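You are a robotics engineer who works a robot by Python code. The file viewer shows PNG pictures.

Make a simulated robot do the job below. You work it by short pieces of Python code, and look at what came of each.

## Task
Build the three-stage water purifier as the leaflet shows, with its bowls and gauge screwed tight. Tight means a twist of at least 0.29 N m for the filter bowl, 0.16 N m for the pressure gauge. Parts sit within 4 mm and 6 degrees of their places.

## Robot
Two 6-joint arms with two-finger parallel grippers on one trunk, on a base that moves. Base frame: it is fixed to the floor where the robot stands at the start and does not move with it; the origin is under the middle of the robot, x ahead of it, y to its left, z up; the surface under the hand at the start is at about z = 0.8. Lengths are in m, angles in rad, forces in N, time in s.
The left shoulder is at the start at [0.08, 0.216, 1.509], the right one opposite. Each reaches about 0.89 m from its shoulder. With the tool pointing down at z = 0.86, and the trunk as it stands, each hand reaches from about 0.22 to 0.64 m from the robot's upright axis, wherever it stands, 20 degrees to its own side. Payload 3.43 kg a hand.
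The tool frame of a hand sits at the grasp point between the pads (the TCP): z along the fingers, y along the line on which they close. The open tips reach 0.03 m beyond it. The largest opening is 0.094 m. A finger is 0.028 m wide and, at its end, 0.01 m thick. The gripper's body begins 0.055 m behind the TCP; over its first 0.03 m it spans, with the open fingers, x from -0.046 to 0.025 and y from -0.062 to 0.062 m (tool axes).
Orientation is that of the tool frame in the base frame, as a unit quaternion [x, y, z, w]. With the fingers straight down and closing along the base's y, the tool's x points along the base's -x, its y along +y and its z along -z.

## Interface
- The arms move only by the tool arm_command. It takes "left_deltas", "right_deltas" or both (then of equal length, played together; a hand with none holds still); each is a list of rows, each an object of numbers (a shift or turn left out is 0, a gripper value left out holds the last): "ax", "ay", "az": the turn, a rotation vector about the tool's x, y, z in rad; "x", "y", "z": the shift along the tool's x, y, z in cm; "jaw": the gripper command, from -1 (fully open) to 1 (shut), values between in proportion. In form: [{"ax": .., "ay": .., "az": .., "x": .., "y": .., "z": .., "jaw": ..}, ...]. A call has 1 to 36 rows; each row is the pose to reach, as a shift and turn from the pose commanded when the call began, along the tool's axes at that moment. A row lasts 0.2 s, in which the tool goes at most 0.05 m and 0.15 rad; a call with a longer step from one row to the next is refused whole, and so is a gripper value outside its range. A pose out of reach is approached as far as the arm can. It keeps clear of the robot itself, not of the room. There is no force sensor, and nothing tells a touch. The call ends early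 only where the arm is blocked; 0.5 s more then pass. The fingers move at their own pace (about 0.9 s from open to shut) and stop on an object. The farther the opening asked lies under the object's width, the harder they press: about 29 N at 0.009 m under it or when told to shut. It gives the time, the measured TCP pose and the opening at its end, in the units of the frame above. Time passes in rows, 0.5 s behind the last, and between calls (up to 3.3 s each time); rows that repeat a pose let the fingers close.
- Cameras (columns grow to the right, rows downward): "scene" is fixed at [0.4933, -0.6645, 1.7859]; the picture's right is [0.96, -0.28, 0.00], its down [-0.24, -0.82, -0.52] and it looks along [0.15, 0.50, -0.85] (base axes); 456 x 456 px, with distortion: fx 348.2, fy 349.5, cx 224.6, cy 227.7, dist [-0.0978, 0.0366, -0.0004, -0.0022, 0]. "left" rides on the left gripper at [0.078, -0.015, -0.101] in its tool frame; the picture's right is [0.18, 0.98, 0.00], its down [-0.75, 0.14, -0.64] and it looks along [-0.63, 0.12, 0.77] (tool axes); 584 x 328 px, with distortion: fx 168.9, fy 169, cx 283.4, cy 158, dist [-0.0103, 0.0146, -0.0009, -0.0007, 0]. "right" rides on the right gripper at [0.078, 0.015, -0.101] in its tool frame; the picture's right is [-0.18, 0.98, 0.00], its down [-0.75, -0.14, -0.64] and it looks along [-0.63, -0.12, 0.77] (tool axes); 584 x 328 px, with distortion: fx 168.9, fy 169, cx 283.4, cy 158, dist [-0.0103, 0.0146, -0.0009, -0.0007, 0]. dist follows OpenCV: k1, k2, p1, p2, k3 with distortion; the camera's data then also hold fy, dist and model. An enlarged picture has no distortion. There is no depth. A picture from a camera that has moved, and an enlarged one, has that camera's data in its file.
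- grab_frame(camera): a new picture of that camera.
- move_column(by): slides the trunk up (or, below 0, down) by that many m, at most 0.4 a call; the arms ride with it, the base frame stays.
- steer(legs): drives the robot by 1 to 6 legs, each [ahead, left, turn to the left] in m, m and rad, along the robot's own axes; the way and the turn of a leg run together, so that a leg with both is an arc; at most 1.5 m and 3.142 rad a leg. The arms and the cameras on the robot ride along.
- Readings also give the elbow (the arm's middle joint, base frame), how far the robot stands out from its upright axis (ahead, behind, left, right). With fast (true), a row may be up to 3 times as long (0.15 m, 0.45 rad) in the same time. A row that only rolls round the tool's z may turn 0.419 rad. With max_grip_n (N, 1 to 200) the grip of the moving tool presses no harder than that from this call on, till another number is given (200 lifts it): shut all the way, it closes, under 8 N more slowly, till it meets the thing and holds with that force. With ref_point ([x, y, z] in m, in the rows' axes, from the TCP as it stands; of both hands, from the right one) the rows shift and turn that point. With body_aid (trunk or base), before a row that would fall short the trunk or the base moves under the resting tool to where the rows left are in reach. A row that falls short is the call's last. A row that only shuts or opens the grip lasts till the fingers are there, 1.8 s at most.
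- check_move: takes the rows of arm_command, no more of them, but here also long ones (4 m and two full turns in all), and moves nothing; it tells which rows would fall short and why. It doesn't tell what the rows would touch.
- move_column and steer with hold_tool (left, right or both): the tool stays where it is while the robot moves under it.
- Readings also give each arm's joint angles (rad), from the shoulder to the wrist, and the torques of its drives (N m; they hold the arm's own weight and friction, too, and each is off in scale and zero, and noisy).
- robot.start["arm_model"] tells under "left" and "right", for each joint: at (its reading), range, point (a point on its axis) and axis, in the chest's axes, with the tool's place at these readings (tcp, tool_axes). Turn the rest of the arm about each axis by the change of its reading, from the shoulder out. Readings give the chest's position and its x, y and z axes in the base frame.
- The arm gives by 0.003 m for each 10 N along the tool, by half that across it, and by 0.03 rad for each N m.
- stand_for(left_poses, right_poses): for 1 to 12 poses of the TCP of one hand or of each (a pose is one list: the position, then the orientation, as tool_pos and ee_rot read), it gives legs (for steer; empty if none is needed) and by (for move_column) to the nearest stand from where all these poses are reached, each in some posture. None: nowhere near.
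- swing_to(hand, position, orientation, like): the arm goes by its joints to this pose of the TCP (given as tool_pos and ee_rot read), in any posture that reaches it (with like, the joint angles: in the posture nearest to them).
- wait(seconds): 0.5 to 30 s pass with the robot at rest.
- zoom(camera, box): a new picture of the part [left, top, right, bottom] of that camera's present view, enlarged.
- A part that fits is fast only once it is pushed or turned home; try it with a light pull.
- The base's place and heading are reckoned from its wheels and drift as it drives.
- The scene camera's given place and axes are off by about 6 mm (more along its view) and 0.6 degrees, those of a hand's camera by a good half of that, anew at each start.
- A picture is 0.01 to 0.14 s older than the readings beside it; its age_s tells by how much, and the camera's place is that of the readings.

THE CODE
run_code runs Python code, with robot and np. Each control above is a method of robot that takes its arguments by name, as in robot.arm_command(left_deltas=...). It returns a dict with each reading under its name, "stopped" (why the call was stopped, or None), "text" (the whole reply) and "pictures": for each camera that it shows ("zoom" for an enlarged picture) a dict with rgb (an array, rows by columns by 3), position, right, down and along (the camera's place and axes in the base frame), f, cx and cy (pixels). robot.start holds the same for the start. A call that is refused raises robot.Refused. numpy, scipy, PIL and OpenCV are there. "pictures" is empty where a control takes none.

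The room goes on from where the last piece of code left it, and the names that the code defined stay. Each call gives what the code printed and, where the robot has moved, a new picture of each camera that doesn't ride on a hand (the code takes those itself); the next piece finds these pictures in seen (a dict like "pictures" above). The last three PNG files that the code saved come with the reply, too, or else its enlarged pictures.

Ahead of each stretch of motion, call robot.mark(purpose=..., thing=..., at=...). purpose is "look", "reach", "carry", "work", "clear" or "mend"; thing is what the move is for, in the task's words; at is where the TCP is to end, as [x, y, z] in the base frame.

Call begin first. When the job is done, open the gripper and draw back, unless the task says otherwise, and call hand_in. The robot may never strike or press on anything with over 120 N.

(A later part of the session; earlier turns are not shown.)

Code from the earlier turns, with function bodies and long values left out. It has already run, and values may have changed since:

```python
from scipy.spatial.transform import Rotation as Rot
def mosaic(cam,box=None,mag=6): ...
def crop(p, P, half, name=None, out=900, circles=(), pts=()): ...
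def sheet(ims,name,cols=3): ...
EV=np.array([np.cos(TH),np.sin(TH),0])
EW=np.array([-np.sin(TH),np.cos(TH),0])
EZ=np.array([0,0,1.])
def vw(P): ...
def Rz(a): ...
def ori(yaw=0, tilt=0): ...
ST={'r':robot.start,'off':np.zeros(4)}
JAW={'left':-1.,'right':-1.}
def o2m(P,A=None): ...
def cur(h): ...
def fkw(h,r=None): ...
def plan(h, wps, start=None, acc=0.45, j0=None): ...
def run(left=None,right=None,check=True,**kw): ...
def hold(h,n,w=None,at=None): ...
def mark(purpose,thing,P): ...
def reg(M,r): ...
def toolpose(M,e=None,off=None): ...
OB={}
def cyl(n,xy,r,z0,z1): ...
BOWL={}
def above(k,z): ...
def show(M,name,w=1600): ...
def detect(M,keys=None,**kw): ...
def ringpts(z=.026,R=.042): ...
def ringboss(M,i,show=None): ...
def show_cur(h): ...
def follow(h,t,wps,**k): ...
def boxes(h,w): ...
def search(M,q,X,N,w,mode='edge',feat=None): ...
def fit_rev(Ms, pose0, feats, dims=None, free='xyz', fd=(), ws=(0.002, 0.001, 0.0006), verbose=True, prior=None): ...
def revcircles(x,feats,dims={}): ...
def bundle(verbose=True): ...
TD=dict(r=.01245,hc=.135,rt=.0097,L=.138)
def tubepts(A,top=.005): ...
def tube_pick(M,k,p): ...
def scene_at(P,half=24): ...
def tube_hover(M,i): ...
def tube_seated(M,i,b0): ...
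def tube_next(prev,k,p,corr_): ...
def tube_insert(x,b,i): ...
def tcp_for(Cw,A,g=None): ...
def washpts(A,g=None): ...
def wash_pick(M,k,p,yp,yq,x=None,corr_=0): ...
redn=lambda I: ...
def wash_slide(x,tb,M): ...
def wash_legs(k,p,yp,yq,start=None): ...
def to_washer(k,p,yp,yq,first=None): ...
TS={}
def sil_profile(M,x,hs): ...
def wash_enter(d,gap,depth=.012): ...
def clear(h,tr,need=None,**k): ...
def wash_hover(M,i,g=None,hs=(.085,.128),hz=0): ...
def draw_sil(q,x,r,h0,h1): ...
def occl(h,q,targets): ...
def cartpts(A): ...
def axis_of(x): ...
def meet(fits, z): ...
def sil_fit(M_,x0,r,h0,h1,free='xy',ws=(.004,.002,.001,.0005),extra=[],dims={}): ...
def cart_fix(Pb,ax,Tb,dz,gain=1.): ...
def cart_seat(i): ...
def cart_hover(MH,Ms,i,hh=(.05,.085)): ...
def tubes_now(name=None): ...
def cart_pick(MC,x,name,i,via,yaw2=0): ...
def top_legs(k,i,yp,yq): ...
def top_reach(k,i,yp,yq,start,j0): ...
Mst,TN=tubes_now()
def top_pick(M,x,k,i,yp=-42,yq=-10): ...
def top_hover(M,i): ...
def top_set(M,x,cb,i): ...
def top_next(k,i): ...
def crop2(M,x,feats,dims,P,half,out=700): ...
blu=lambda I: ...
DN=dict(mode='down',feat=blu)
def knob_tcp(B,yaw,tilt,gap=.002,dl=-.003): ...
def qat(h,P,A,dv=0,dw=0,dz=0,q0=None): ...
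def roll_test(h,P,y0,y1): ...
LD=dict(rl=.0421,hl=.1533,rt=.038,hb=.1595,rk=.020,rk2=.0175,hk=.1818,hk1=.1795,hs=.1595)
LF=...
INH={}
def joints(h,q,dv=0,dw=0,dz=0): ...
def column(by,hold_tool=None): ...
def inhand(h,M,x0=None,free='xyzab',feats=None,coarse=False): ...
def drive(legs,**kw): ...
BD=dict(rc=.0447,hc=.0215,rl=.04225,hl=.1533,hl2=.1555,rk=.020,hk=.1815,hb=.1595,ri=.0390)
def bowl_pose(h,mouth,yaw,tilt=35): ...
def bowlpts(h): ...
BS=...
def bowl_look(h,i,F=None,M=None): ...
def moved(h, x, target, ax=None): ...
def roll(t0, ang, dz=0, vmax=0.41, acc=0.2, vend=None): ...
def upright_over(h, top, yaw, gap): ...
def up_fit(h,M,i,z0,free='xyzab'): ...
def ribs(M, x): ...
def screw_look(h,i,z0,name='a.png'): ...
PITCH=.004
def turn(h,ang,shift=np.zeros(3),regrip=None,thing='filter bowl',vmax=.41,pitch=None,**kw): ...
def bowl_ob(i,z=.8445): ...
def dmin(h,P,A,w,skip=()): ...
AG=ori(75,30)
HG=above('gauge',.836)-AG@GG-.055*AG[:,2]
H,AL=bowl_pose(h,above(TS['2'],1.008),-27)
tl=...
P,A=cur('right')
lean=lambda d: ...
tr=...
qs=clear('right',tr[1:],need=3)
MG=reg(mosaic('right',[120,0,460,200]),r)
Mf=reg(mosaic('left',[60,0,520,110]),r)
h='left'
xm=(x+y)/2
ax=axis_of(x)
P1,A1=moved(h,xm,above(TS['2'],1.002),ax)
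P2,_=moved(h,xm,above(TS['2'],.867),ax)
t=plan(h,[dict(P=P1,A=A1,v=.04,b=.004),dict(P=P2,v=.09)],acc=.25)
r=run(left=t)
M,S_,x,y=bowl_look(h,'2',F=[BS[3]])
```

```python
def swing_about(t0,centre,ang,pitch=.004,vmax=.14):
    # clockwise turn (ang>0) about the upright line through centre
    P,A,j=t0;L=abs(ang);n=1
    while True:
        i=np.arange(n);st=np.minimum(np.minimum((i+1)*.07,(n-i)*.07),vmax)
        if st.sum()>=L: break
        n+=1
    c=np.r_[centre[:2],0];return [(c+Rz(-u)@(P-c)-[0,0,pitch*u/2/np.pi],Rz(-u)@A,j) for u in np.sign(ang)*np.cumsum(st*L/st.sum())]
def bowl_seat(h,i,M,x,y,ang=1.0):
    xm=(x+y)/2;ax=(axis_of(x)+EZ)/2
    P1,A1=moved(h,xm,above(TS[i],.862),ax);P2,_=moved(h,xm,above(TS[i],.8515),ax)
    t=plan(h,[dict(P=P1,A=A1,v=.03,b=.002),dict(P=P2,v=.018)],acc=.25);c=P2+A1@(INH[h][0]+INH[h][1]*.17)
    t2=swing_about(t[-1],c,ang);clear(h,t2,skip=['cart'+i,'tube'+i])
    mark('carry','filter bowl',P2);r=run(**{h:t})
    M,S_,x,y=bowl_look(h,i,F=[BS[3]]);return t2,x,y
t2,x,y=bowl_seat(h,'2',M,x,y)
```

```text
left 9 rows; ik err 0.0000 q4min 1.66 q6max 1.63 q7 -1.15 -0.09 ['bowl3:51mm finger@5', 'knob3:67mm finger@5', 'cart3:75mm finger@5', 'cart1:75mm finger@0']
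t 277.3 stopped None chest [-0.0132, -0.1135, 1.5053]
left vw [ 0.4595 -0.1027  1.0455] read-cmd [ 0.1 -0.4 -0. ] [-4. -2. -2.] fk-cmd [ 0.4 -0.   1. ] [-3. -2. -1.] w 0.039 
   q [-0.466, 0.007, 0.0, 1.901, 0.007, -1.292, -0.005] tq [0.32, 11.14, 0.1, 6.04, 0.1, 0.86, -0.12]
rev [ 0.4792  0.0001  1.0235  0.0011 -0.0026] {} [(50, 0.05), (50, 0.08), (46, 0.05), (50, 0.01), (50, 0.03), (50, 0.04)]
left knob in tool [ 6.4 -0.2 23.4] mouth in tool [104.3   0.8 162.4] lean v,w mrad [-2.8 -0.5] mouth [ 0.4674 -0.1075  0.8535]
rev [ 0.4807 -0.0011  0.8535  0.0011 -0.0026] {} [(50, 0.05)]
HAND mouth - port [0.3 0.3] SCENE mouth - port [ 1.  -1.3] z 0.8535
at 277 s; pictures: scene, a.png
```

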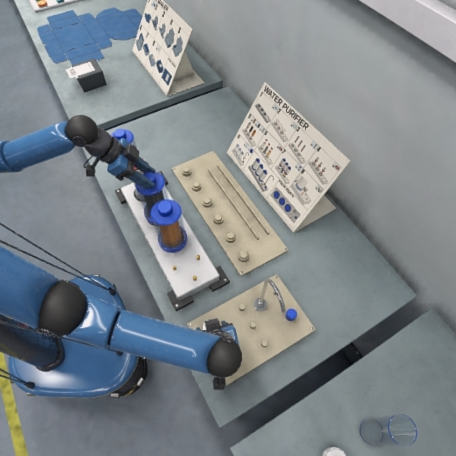

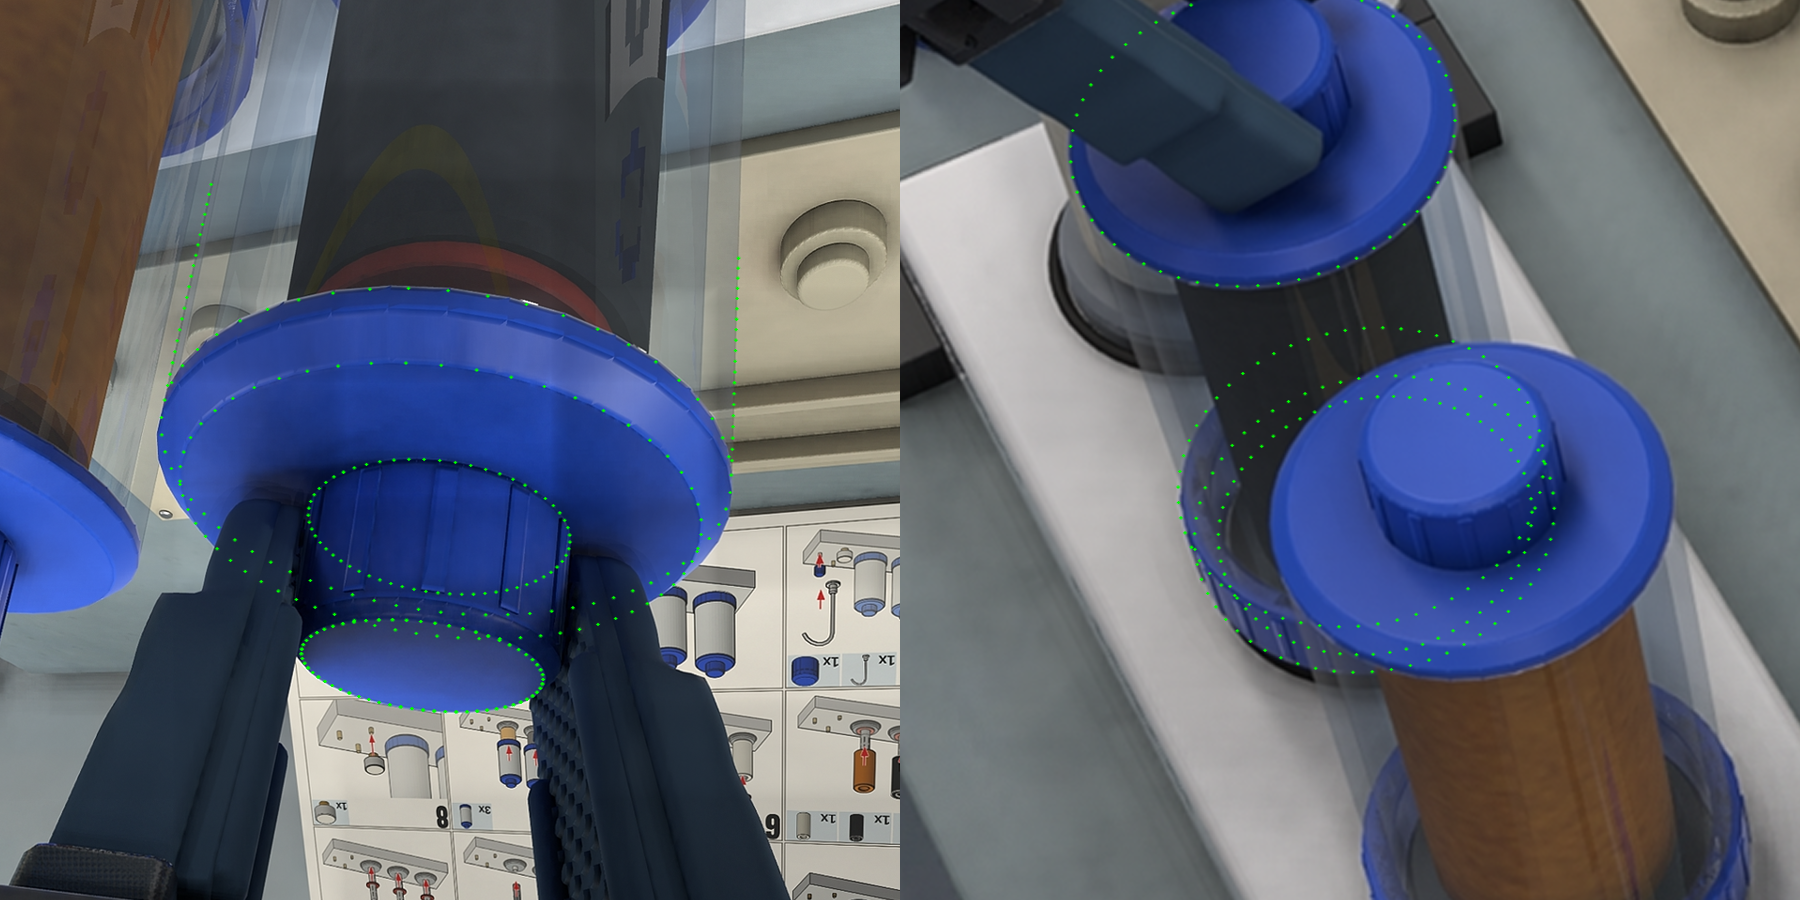

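```python
def start_and_stand(h,i,t2,x,yaw,wind):
    P,A,_=t2[-1];top=P+A@(INH[h][0]+INH[h][1]*.16)   # lid centre in commanded terms
    Pc,Ac=cur(h);Pt,At=o2m(*fkw(h));AU=(Ac@At.T)@ori(yaw,0);U=top+[0,0,.0335]
    t=hold(h,1,w=.058,at=t2[-1])
    t+=follow(h,t,[dict(P=(P+U)/2+[0,0,.003],A=A@Rot.from_rotvec(Rot.from_matrix(A.T@AU).as_rotvec()/2).as_matrix(),v=.21,b=.05),dict(P=U,A=AU,v=.21)],acc=.8)
    t+=roll(t[-1],-wind);clear(h,t2+t,skip=['cart'+i,'tube'+i])
    mark('work','filter bowl',P);r=run(**{h:t2});mark('reach','filter bowl',U);r=run(**{h:t})
    return screw_look(h,i,.852)
M,x,y=start_and_stand(h,'2',t2,x,-75,3.75)
```

```text
left 28 rows; ik err 0.0000 q4min 1.53 q6max 1.91 q7 -1.15 2.91 ['bowl3:29mm finger@19', 'knob3:45mm finger@19', 'cart1:49mm finger@19', 'cart3:51mm finger@21']
t 279.4 stopped None chest [-0.0118, -0.1135, 1.5058]
left vw [ 0.4662 -0.0985  1.0449] read-cmd [1.3 0.3 1. ] [-6.  0.  1.] fk-cmd [1.3 2.  1. ] [-5.  0.  3.] w 0.0391 
   q [-0.209, 0.201, 0.0, 1.658, 0.586, -1.634, -1.152] tq [-1.04, 14.28, -0.09, 5.55, 0.96, -0.03, -0.1]
t 284.0 stopped None chest [-0.0129, -0.1149, 1.5046]
left vw [ 0.4668 -0.1067  1.0456] read-cmd [ 0.4 -2.3 -0.6] [-4.  1.  4.] fk-cmd [ 0.1 -1.5 -1.6] [-4.  0.  1.] w 0.0581 
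   q [-0.469, 0.37, 0.0, 1.532, 0.002, -1.904, 2.913] tq [0.46, 18.64, 0.06, 6.23, 0.05, 0.06, -0.15]
rev [0.4812 0.0002 1.0225 0.     0.0002] {} [(50, 0.27), (48, 0.04), (50, 0.35), (50, 0.04), (50, 0.07)]
knob in tool [ 2.2 -1.3 21.9] axis in tool [-1.7  2.6] lean [ 0.2 -0.1] mouth-port [ 1.8 -0.1] z 0.8525
ribs map/tool (np.float64(27.0), np.float64(24.0))
scene lid: dv 0.3 z 0.8514
at 284 s; pictures: scene, a.png
```

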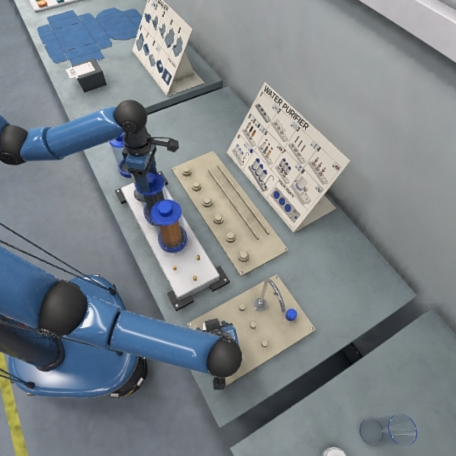

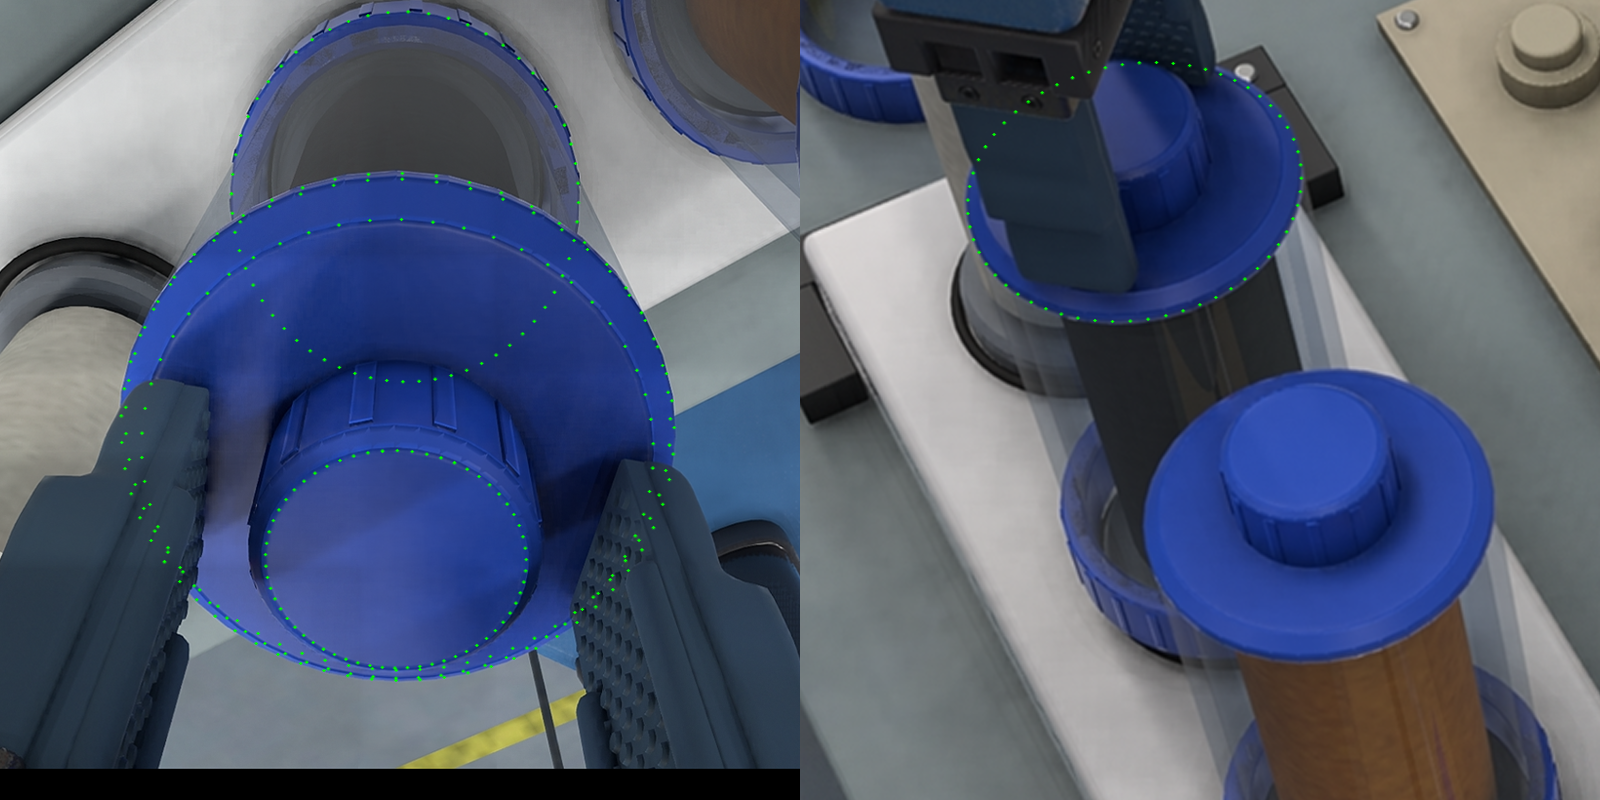

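```python
def first_stroke(h,d,ang=5.85):
    P,A=cur(h);t=[(P+A@np.r_[d,0],A,JAW[h])];t+=hold(h,1,w=0,at=t[-1]);t+=roll(t[-1],ang,dz=PITCH*ang/2/np.pi)
    mark('work','filter bowl',t[-1][0]);return run(**{h:t},max_grip_n=14)
r=first_stroke(h,[.0009,-.001]);M,x,y=screw_look(h,'2',.848)
```

```text
t 289.3 stopped None chest [-0.0127, -0.1158, 1.5053]
left vw [ 0.4681 -0.1065  1.0418] read-cmd [ 2.1 -1.6 -1.2] [-1. -4. -1.] fk-cmd [-0.  -2.3 -0.5] [-1. -2. -1.] w 0.0391 
   q [-0.469, 0.37, 0.0, 1.522, -0.002, -1.892, -2.941] tq [0.38, 17.7, 0.06, 5.93, 0.03, -0.35, -0.07]
rev [0.4811 0.0007 1.0198 0.0007 0.0019] {} [(50, 0.25), (50, 0.09), (49, 0.2), (50, 0.07), (50, 0.05)]
knob in tool [ 1.2 -0.2 21.5] axis in tool [ 1.8 -1.2] lean [ 1.7 -1.1] mouth-port [1.5 0.6] z 0.8498
ribs map/tool (np.float64(20.2), np.float64(22.6))
scene lid: dv 0.3 z 0.8477
at 289 s; pictures: scene, a.png
```

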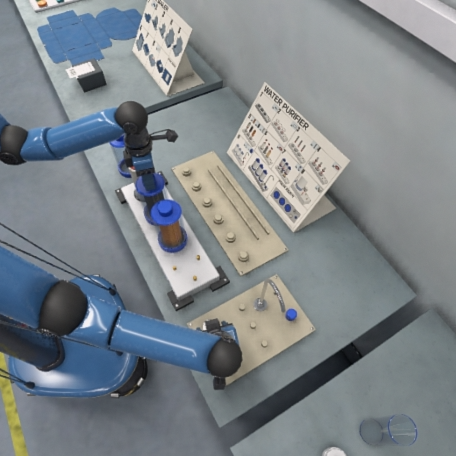

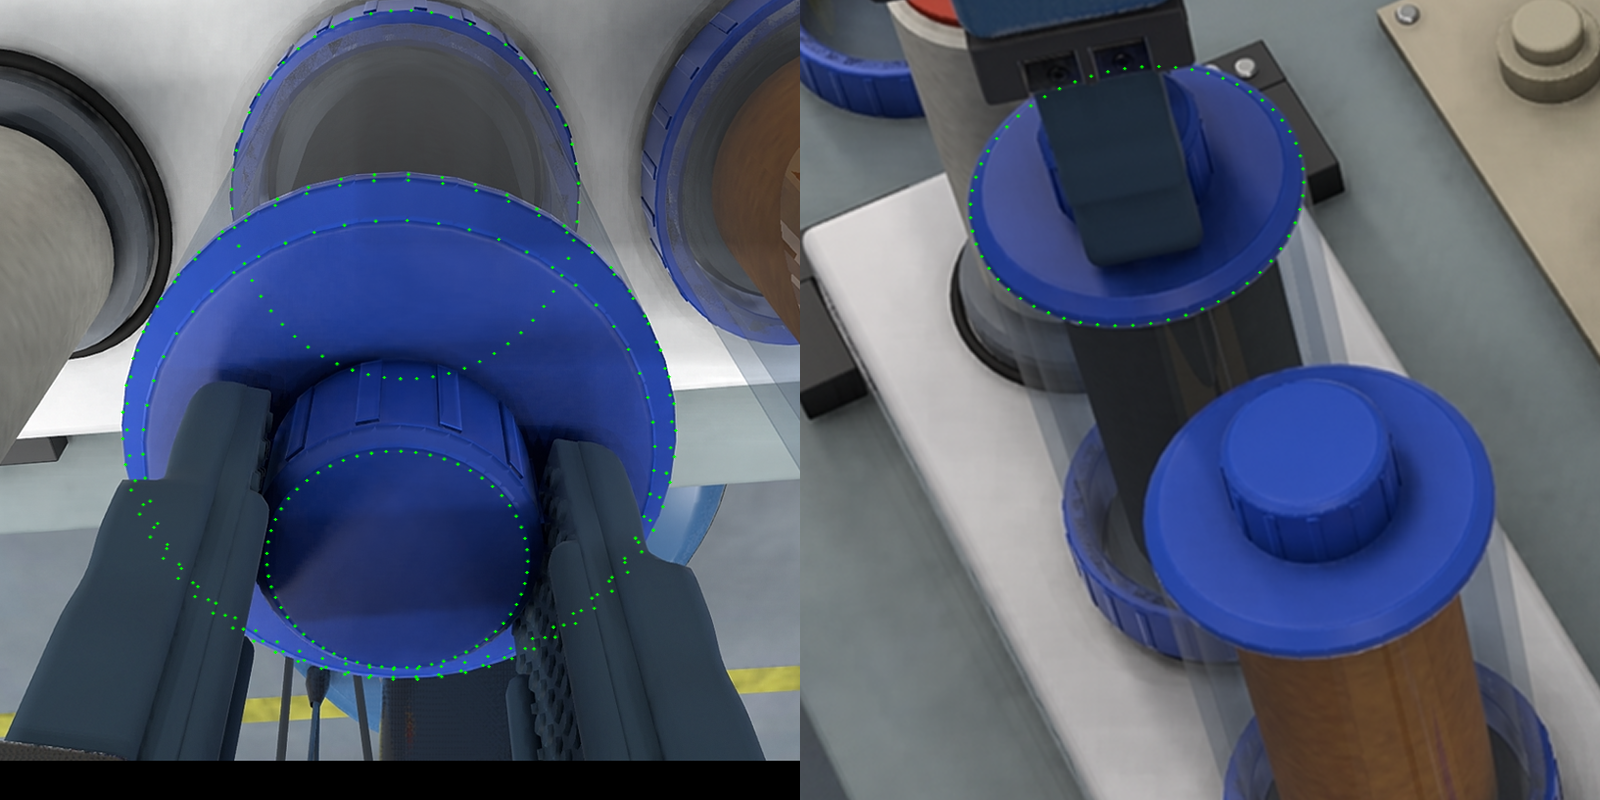

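```python
def last_stroke(h,back=5.85,ang=5.65,seat=5.2,up=.0006):
    t=hold(h,1,w=.052);t+=[(p+[0,0,up],a,j) for p,a,j in roll(t[-1],-back)];t+=hold(h,1,w=0,at=t[-1]);P,A,j=t[-1]
    tail=[.32,.24,.17,.15,.15,.15,.1];n=int(np.ceil((ang-sum(tail)-.2)/.41));st=[.2]+[(ang-sum(tail)-.2)/n]*n+tail
    t+=[(P+A[:,2]*PITCH*min(u,seat)/2/np.pi,A@Rz(u),j) for u in np.cumsum(st)]
    mark('work','filter bowl',t[-1][0]);return run(**{h:t})
r=last_stroke(h);M,x,y=screw_look(h,'2',.8445)
```

```text
t 298.7 stopped None chest [-0.0128, -0.1157, 1.5054]
left vw [ 0.4681 -0.1065  1.0391] read-cmd [ 0.6 -0.9 -0.4] [1. 1. 3.] fk-cmd [ 1.  -2.3  0.4] [-3. -1.  3.] w 0.0391 
   q [-0.468, 0.372, 0.0, 1.513, 0.0, -1.885, -2.637] tq [0.43, 19.01, 0.26, 5.92, 0.01, -0.25, -0.12]
t 299.2 stopped None chest [-0.0128, -0.1158, 1.5054]
left vw [ 0.4681 -0.1065  1.0391] read-cmd [ 0.6 -0.9 -0.4] [-1.  0. 11.] fk-cmd [ 1.  -2.4  0.4] [-3. -1.  9.] w 0.0391 
   q [-0.468, 0.372, 0.0, 1.513, 0.0, -1.885, -2.731] tq [0.24, 19.2, 0.37, 5.69, 0.01, -0.2, -0.29]
rev [ 0.4819  0.0006  1.017  -0.0008 -0.0001] {} [(50, 0.27), (50, 0.07), (50, 0.19), (50, 0.16), (49, 0.05)]
knob in tool [ 1.1 -0.2 22.4] axis in tool [-0.4 -0.8] lean [0.1 0.8] mouth-port [ 2.6 -0. ] z 0.847
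ribs map/tool (np.float64(22.5), np.float64(12.8))
scene lid: dv 0.3 z 0.8442
at 299 s; pictures: scene, a.png
```

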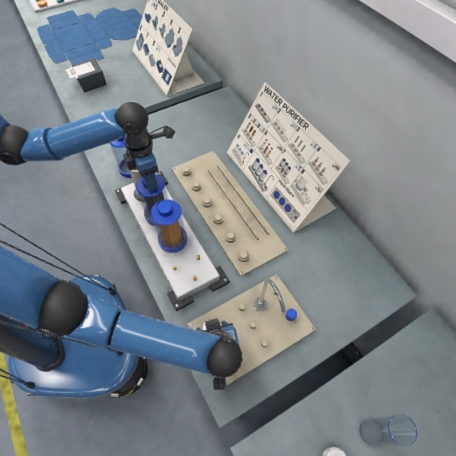

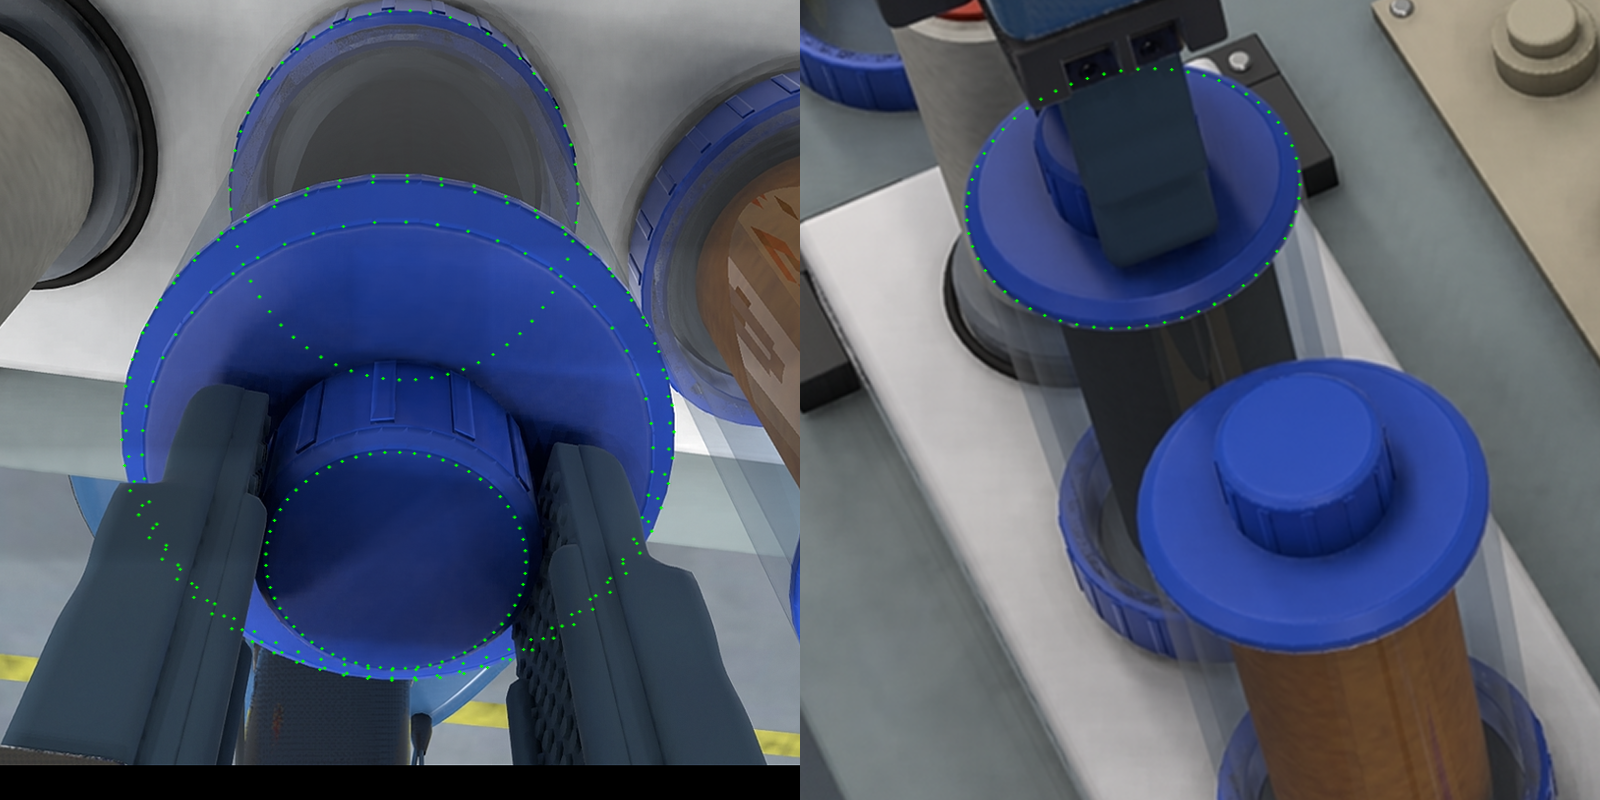

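```python
r=turn(h,.21,vmax=.11,pitch=0);M,x,y=screw_look(h,'2',.8445)
```

```text
t 300.0 stopped None chest [-0.0122, -0.1159, 1.5041]
left vw [ 0.4681 -0.1065  1.0391] read-cmd [ 0.2 -0.9 -0.4] [-3. -4. 13.] fk-cmd [ 1.5 -2.5 -1. ] [-3. -4. 11.] w 0.0395 
   q [-0.468, 0.37, 0.0, 1.515, 0.0, -1.883, -2.939] tq [0.51, 19.22, 0.03, 5.61, -0.06, -0.33, -0.45]
rev [ 0.4821  0.0003  1.0167 -0.001  -0.0014] {} [(50, 0.25), (50, 0.05), (49, 0.22), (50, 0.08), (50, 0.05)]
knob in tool [ 1.3 -0.2 22.3] axis in tool [-0.  -0.5] lean [-1.2  1.3] mouth-port [ 2.9 -0.4] z 0.8467
ribs map/tool (np.float64(13.5), np.float64(15.7))
scene lid: dv 0.3 z 0.8441
at 300 s; pictures: scene, a.png
```

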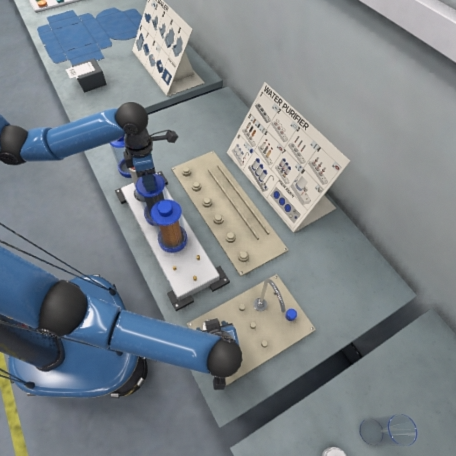

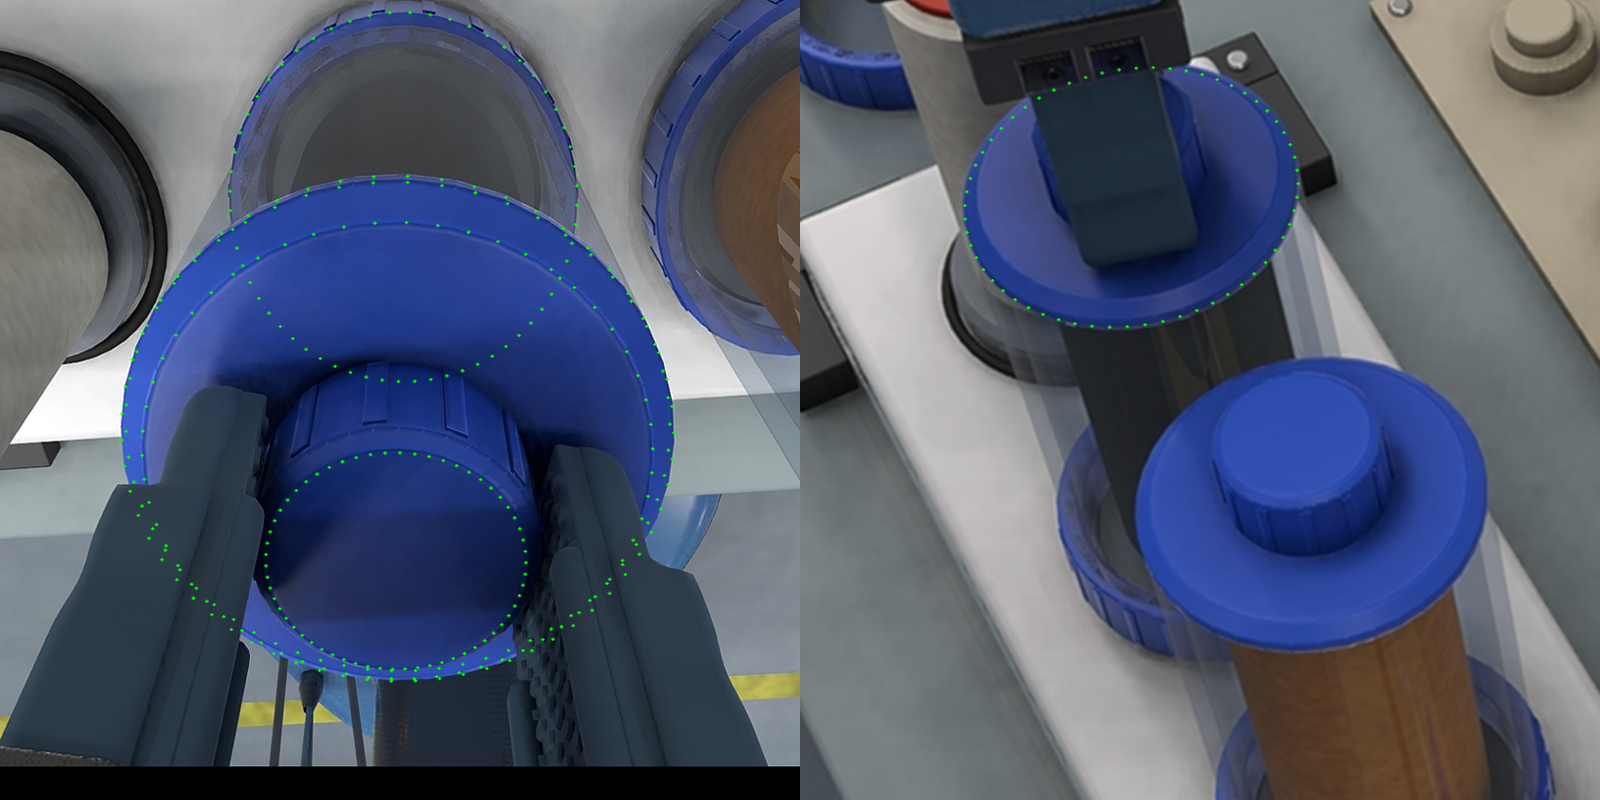

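```python
t=hold(h,1,w=.048);t+=roll(t[-1],-.6);t+=hold(h,1,w=0,at=t[-1]);t+=roll(t[-1],.27,vmax=.1)
mark('work','filter bowl',t[-1][0]);r=run(left=t,max_grip_n=17);M,x,y=screw_look(h,'2',.8445)
g=robot.grab_frame(camera='scene');print([k for k in g])
```

```text
t 303.1 stopped None chest [-0.0118, -0.116, 1.504]
left vw [ 0.4681 -0.1065  1.0391] read-cmd [ 0.7 -3.3 -0.4] [-3.  0. 18.] fk-cmd [ 0.4 -2.6 -2.2] [-4.  1. 18.] w 0.0396 
   q [-0.468, 0.368, 0.0, 1.515, 0.002, -1.885, -2.601] tq [0.21, 17.83, -0.07, 6.07, -0.06, -0.21, -0.49]
rev [ 0.4805  0.0007  1.0149 -0.0013  0.0008] {} [(50, 0.24), (50, 0.1), (46, 0.38), (50, 0.06), (50, 0.06)]
knob in tool [ 1.3 -0.2 23. ] axis in tool [-2.1 -0.6] lean [1.  1.1] mouth-port [1.1 0.3] z 0.8449
ribs map/tool (np.float64(21.5), np.float64(4.4))
scene lid: dv 0.2 z 0.8443
['stopped', 'text', 'taken', 'pictures']
at 303 s; pictures: scene, a.png
```

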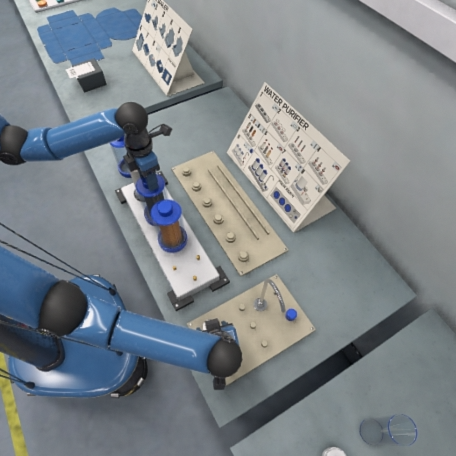

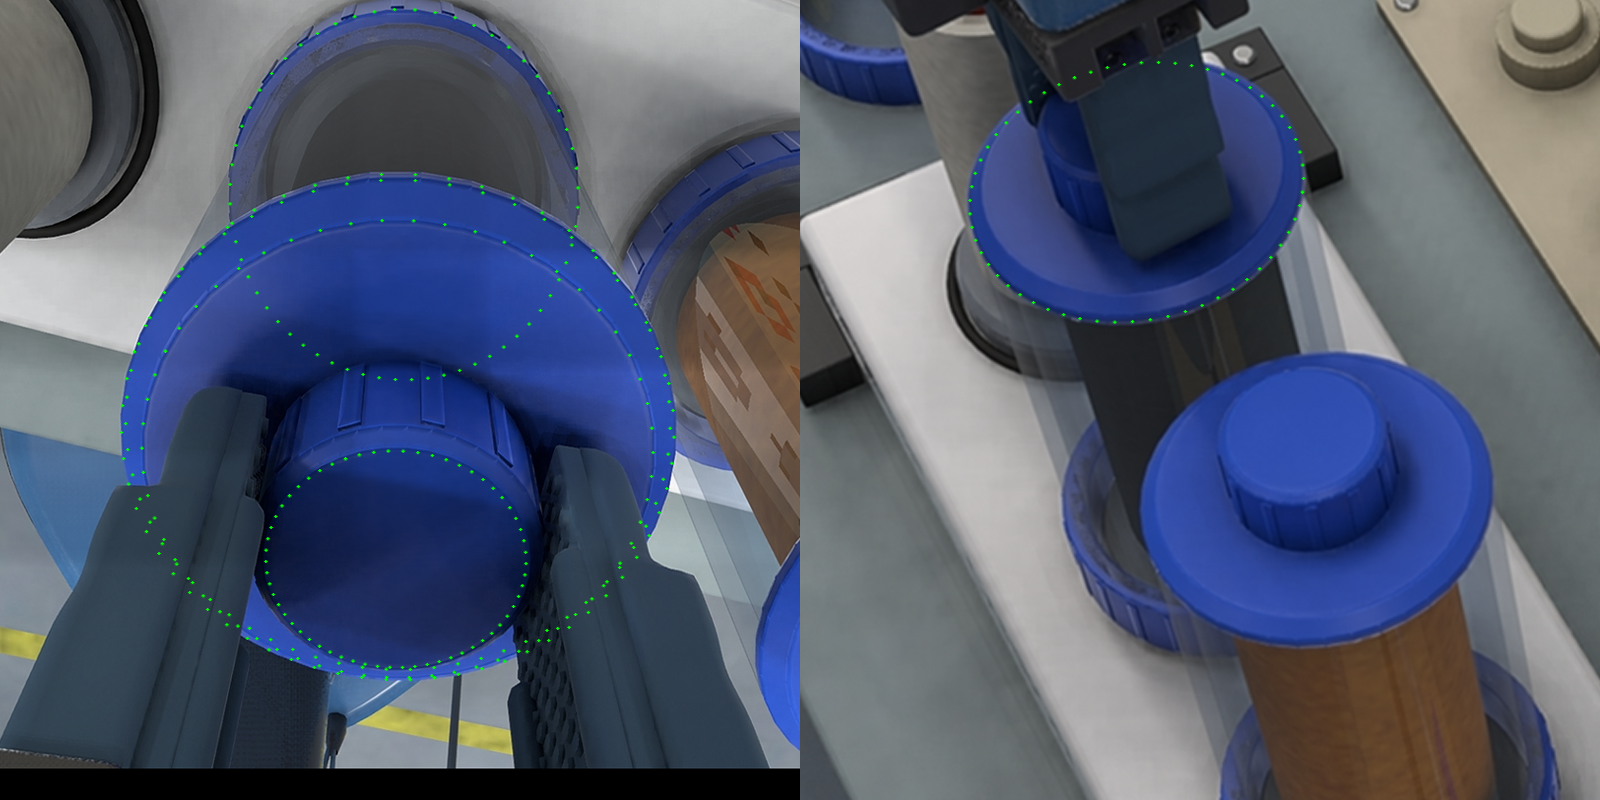

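```python
bowl_ob('2');S2a=scene_at(TS['2'][:3]+[0,0,.16],30)
SA=scene_at(BOWL['A']+[0,0,.08],45);xa,_=fit_rev([SA],np.r_[BOWL['A'][:2],.8025],[('arc','rl','hl',(-80,80),DN),('arc','rk','hk',(130,230),DN)],dict(BD,rk=.0186,hk=.1812),'xy',ws=(.008,.005,.003,.001));print(vw(xa[:3]))
BOWL['A']=xa[:3].copy();cyl('bowlA',BOWL['A'],.045,.8,.9625);cyl('knobA',BOWL['A'],.021,.96,.985)
sheet([crop2(SA,xa,BS,BD,xa[:3]+[0,0,.09],.11,700)],'b.png',1)
P,A=cur(h);y0=np.degrees(np.arctan2(-(A[:,0]@EW),-(A[:,0]@EV)));y0-=360*(y0>0);print(y0)
GA=knob_tcp(BOWL['A'],6,35,gap=.0015,dl=0);hovA=GA[0]-.035*GA[1][:,2]
t=hold(h,1,w=.058)
t+=follow(h,t,[dict(P=P+[0,0,.034]-.002*EV,A=lean(6)@ori(y0+14,0),v=.15,b=.015),dict(P=above(P*.6+hovA*.4,1.085),A=lean(18)@ori(y0*.55,0),v=.225,b=.08,w=.066),dict(P=above(P*.1+hovA*.9,1.07),A=lean(30)@ori(-25,0),v=.225,b=.06),dict(P=hovA,A=GA[1],v=.2)],acc=.6)
qs=clear(h,t[1:],need=3);print(qs[:,5].round(2))
```

```text
rev [0.4196 0.2645 0.8025 0.     0.    ] {} [(26, 0.02), (36, 0.47)]
[0.4683 0.1634 0.8025]
-176.91768905341027
left 27 rows; ik err 0.0000 q4min 1.54 q6max 1.91 q7 -2.59 -0.04 ['knob2:8mm finger@0', 'bowl2:9mm finger@0', 'knobA:20mm finger@26', 'tube2:26mm finger@0']
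[-1.89 -1.9  -1.91 -1.91 -1.9  -1.89 -1.88 -1.87 -1.85 -1.84 -1.82 -1.8  -1.78 -1.75 -1.72 -1.69 -1.66 -1.62 -1.59 -1.56 -1.52 -1.48 -1.42 -1.36 -1.3  -1.25
 -1.24]
at 303 s; pictures: b.png
```

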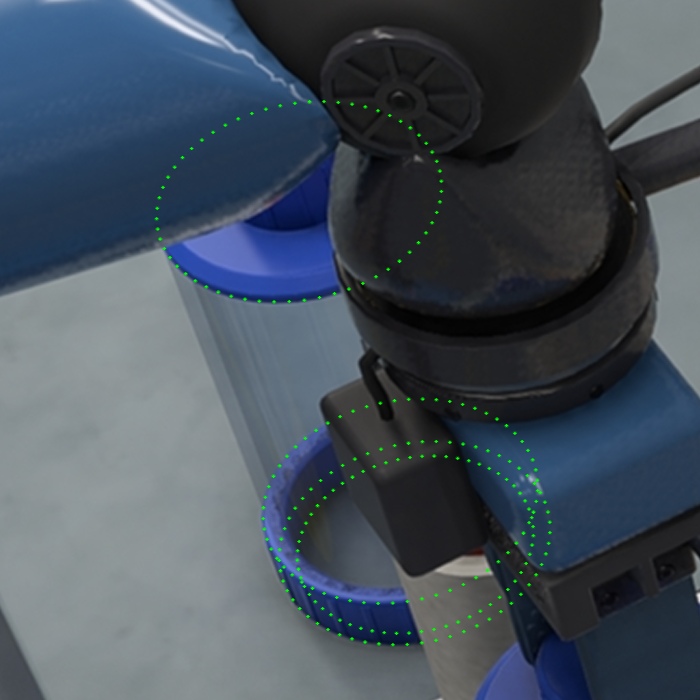

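```python
mark('reach','filter bowl',hovA);r=run(left=t)
ML=reg(mosaic('left',[190,30,400,220]),r);S2b=scene_at(TS['2'][:3]+[0,0,.16],30)
xa,_=fit_rev([ML],BOWL['A'],[LF[0],LF[5]],LD,'xyz',ws=(.006,.004,.002));xa,_=fit_rev([ML],xa,LF,LD,'xyz',ws=(.002,.001,.0006));print(vw(xa[:3]-BOWL['A'])*1e3)
sheet([crop2(ML,xa,LF,LD,xa[:3]+[0,0,.16],.06,600),crop(S2a,TS['2'][:3]+[0,0,.16],.04,out=600),crop(S2b,TS['2'][:3]+[0,0,.16],.04,out=600)],'a.png',3)
```

```text
t 310.2 stopped None chest [-0.0126, -0.1157, 1.5041]
left vw [0.4427 0.1607 1.0253] read-cmd [ 1.6 -2.3 -1.4] [ 1. -5.  3.] fk-cmd [ 1.2 -2.3 -3. ] [ 0. -5.  4.] w 0.0659 
   q [0.134, -0.18, 0.0, 2.018, 0.017, -1.223, -0.026] tq [0.21, 8.27, 0.31, 6.51, 0.04, 0.61, -0.12]
rev [0.4184 0.2668 0.8004 0.     0.    ] {} [(50, 0.06), (50, 0.05)]
rev [0.4184 0.2668 0.8003 0.     0.    ] {} [(50, 0.09), (50, 0.09), (50, 0.04), (50, 0.05), (50, 0.03), (50, 0.09), (50, 0.18)]
[-0.6734  2.5187 -2.232 ]
at 310 s; pictures: scene, a.png
```

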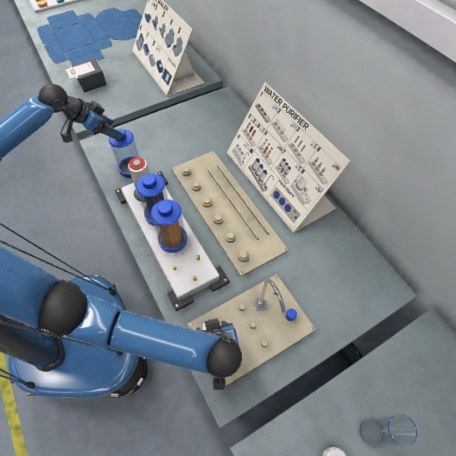

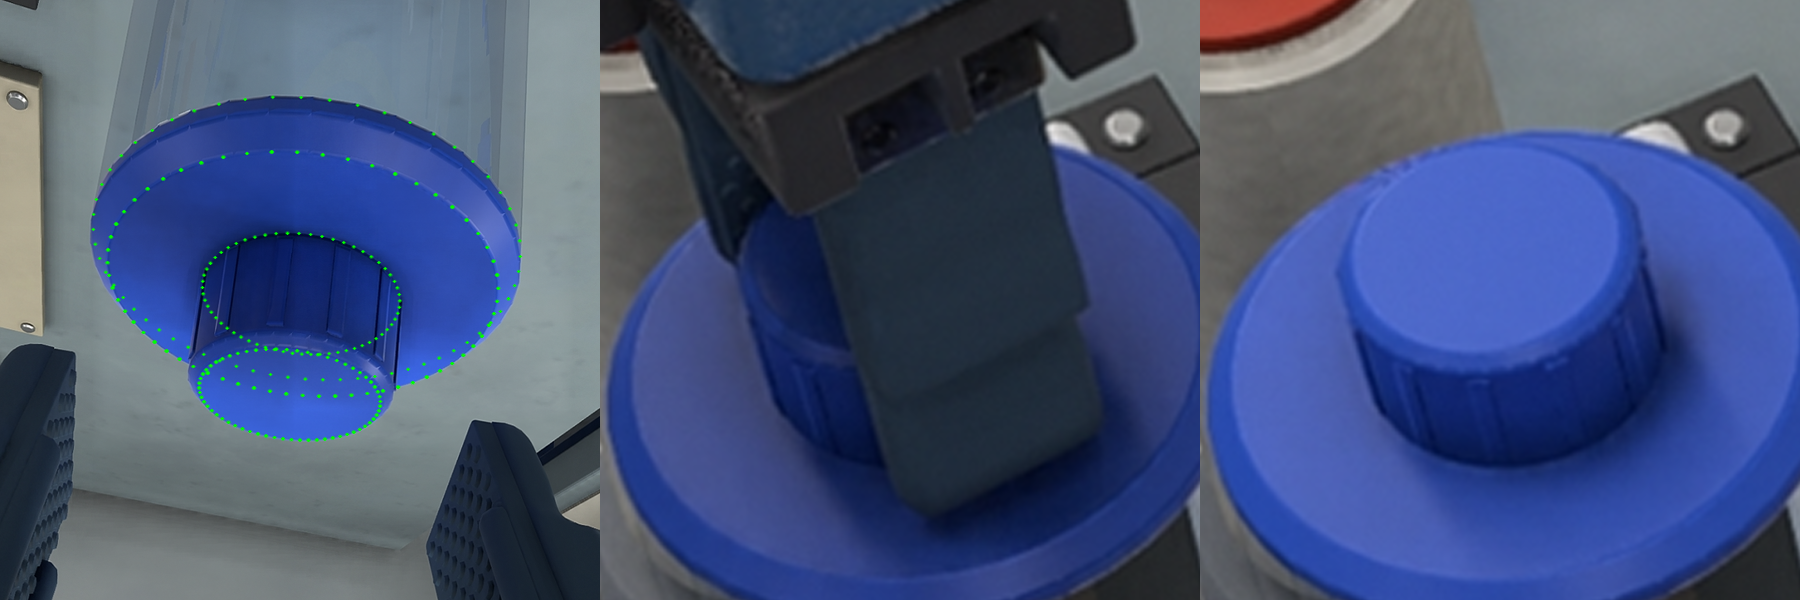

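```python
Pt,At=toolpose(ML);Pc,A=cur(h);G=Pc+(xa[:3]+[0,0,.17]-At@[.0068,0,.0226])-Pt;print(vw(G-Pc)*1e3)
t=plan(h,[dict(P=G,v=.06)]);t+=hold(h,1,at=t[-1])+hold(h,1,w=0,at=t[-1]);t+=follow(h,t,[dict(P=G+[0,0,.012],v=.04)])
mark('reach','filter bowl',G);r=run(left=t,max_grip_n=200)
ML=reg(mosaic('left',[170,0,400,200]),r);xa=inhand('left',ML,xa+[0,0,.012,0,0])
assert r['left_gripper_width']>.037 and xa[2]>.808
OB.pop('bowlA');OB.pop('knobA')
H,AL=bowl_pose(h,above(TS['1'],1.007),22);H=H-(Pt-Pc)*[1,1,0];P,A0=cur(h)
t=plan(h,[dict(P=above(P,H[2]+.014),A=ori(12,35),v=.18,b=.055),dict(P=above(H,H[2]+.014),A=AL,v=.16,b=.02),dict(P=H,v=.08)],acc=.3)
clear(h,t,held=bowlpts(h),skip=['table'])
mark('carry','filter bowl',H);r=run(left=t);M,S_,x,y=bowl_look(h,'1')
```

```text
[ 17.113    5.7935 -30.3805]
t 313.1 stopped None chest [-0.0122, -0.1154, 1.5041]
left vw [0.4598 0.1665 1.0069] read-cmd [ 2.2 -0.3 -2.2] [ 2. -5.  1.] fk-cmd [ 2.3 -1.3 -1.5] [ 1. -4.  1.] w 0.0392 
   q [0.147, -0.134, 0.0, 1.922, 0.026, -1.173, -0.044] tq [0.09, 9.81, 0.38, 7.06, 0.03, 0.84, -0.08]
rev [ 0.4199  0.2676  0.984  -0.0024  0.0043] {} [(50, 0.06), (50, 0.1), (50, 0.03), (50, 0.01), (50, 0.04), (50, 0.03)]
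left knob in tool [ 6.1 -0.1 22.9] mouth in tool [104.9  -0.3 161.2] lean v,w mrad [4.8 1.4] mouth [0.4685 0.1662 0.814 ]
left 16 rows; ik err 0.0000 q4min 1.94 q6max 1.96 q7 -0.04 0.56 ['bowl2:24mm held@15', 'cart1:25mm held@15', 'tube1:28mm held@11', 'cart2:44mm held@15']
t 316.7 stopped None chest [-0.0123, -0.1155, 1.5041]
left vw [0.459  0.0003 1.1992] read-cmd [ 1.8 -1.6 -1.5] [-2. -2.  1.] fk-cmd [ 2.2 -1.4 -1.5] [-1. -3. -1.] w 0.0392 
   q [-0.461, 0.185, 0.0, 2.215, -0.48, -1.915, 0.567] tq [0.74, 14.67, 0.1, 5.79, -0.25, 0.73, -0.07]
rev [ 0.4556  0.1074  1.1763  0.0007 -0.0043] {} [(50, 0.07), (50, 0.08), (47, 0.03), (50, 0.01), (50, 0.03), (49, 0.04)]
left knob in tool [ 6.2 -0.1 22.8] mouth in tool [104.6  -0.3 161.4] lean v,w mrad [-4.3  0.2] mouth [0.4688 0.0022 1.0063]
rev [ 0.4569  0.1081  1.0063  0.0007 -0.0043] {} [(50, 0.17), (50, 0.35), (50, 0.04)]
HAND mouth - port [1.7 0.3] SCENE mouth - port [2.4 0.8] z 1.0063
at 317 s; pictures: scene, a.png
```

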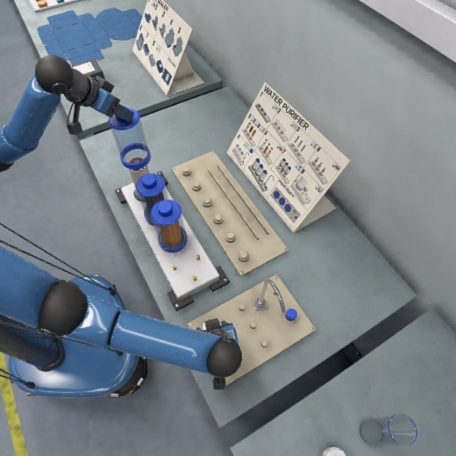

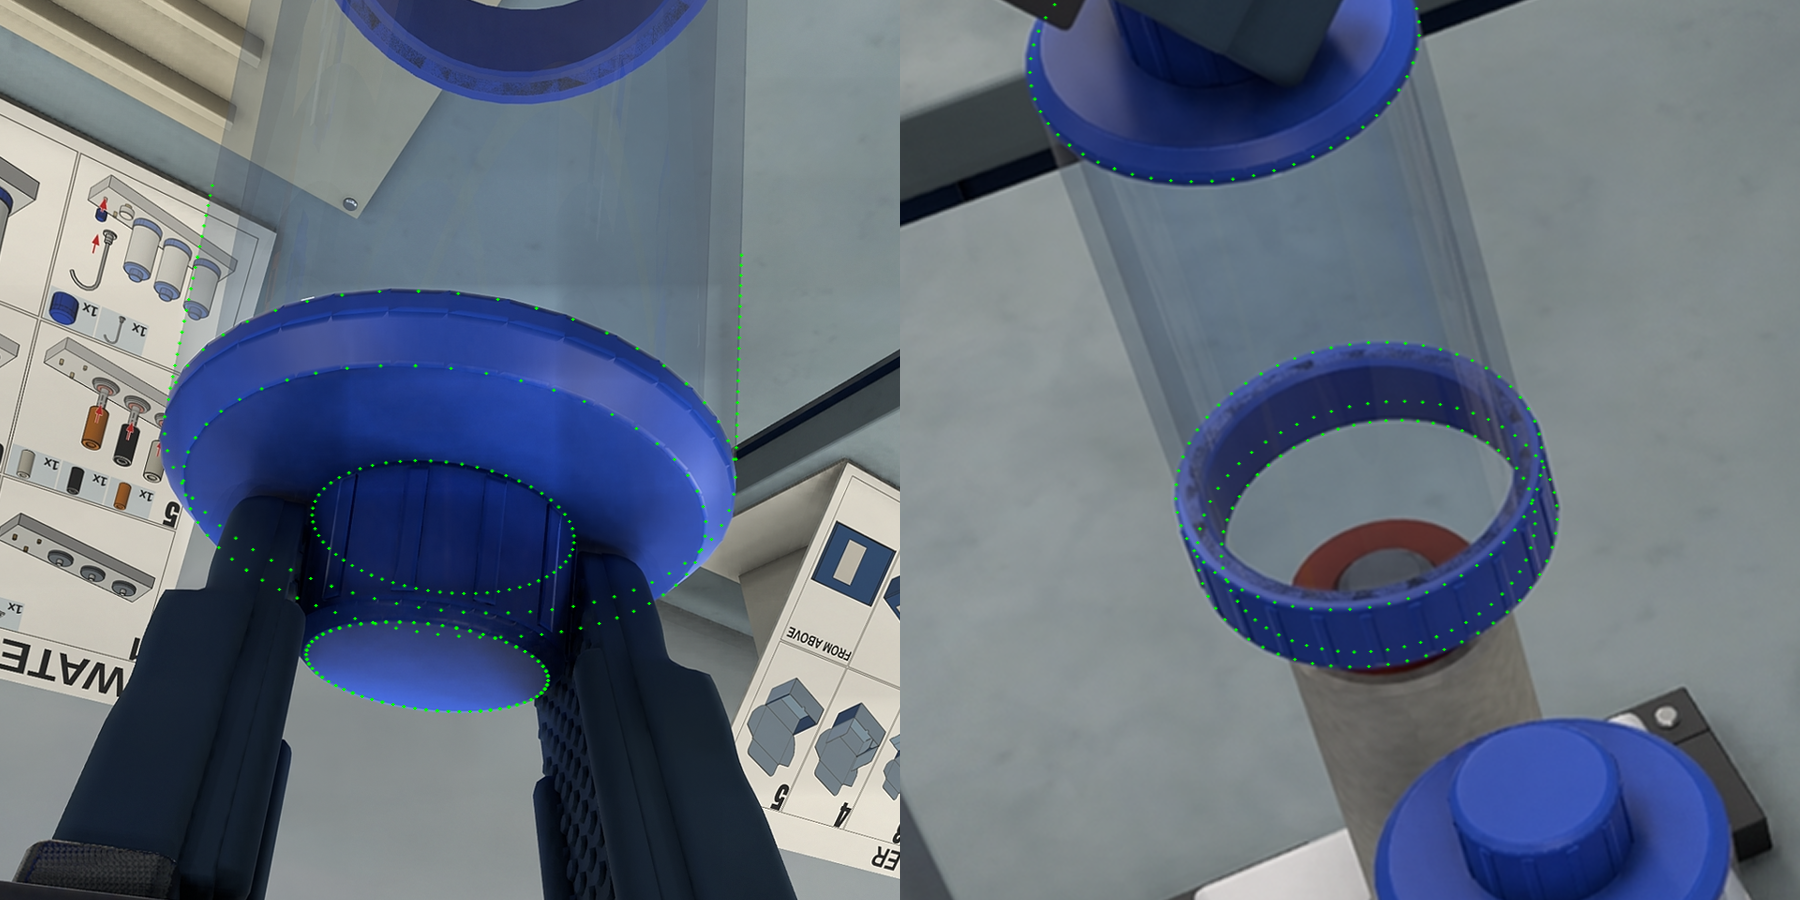

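```python
xm=(x+y)/2;ax=axis_of(x)
P1,A1=moved(h,xm,above(TS['1'],1.001),ax);P2,_=moved(h,xm,above(TS['1'],.866),ax)
t=plan(h,[dict(P=P1,A=A1,v=.04,b=.004),dict(P=P2,v=.09)],acc=.25);clear(h,t,held=bowlpts(h))
mark('carry','filter bowl',P2);r=run(left=t)
M,S_,x,y=bowl_look(h,'1',F=[BS[3]])
```

```text
left 10 rows; ik err 0.0000 q4min 1.96 q6max 1.91 q7 0.57 0.77 ['cart1:8mm held@2', 'boss1:13mm held@9', 'collar2:20mm held@9', 'tube1:23mm held@5']
t 318.9 stopped None chest [-0.0121, -0.1156, 1.5041]
left vw [ 0.4578 -0.0003  1.0589] read-cmd [ 1.7 -0.1 -2.5] [-1. -6.  1.] fk-cmd [ 2.1 -1.5 -2.6] [-1. -8.  1.] w 0.0392 
   q [-0.464, -0.007, 0.0, 1.95, -0.452, -1.506, 0.777] tq [0.52, 12.73, 0.07, 7.25, -0.49, 0.49, -0.06]
rev [ 0.4544  0.1065  1.0349  0.0002 -0.0041] {} [(50, 0.05), (50, 0.09), (48, 0.03), (50, 0.01), (50, 0.03), (49, 0.03)]
left knob in tool [ 6.1 -0.2 22.9] mouth in tool [104.7  -0.2 161.4] lean v,w mrad [-4.1  0.8] mouth [0.4674 0.0016 0.8649]
rev [ 0.455   0.107   0.8649  0.0002 -0.0041] {} [(50, 0.1)]
HAND mouth - port [ 0.3 -0.3] SCENE mouth - port [0.3 0.1] z 0.8649
at 319 s; pictures: scene, a.png
```

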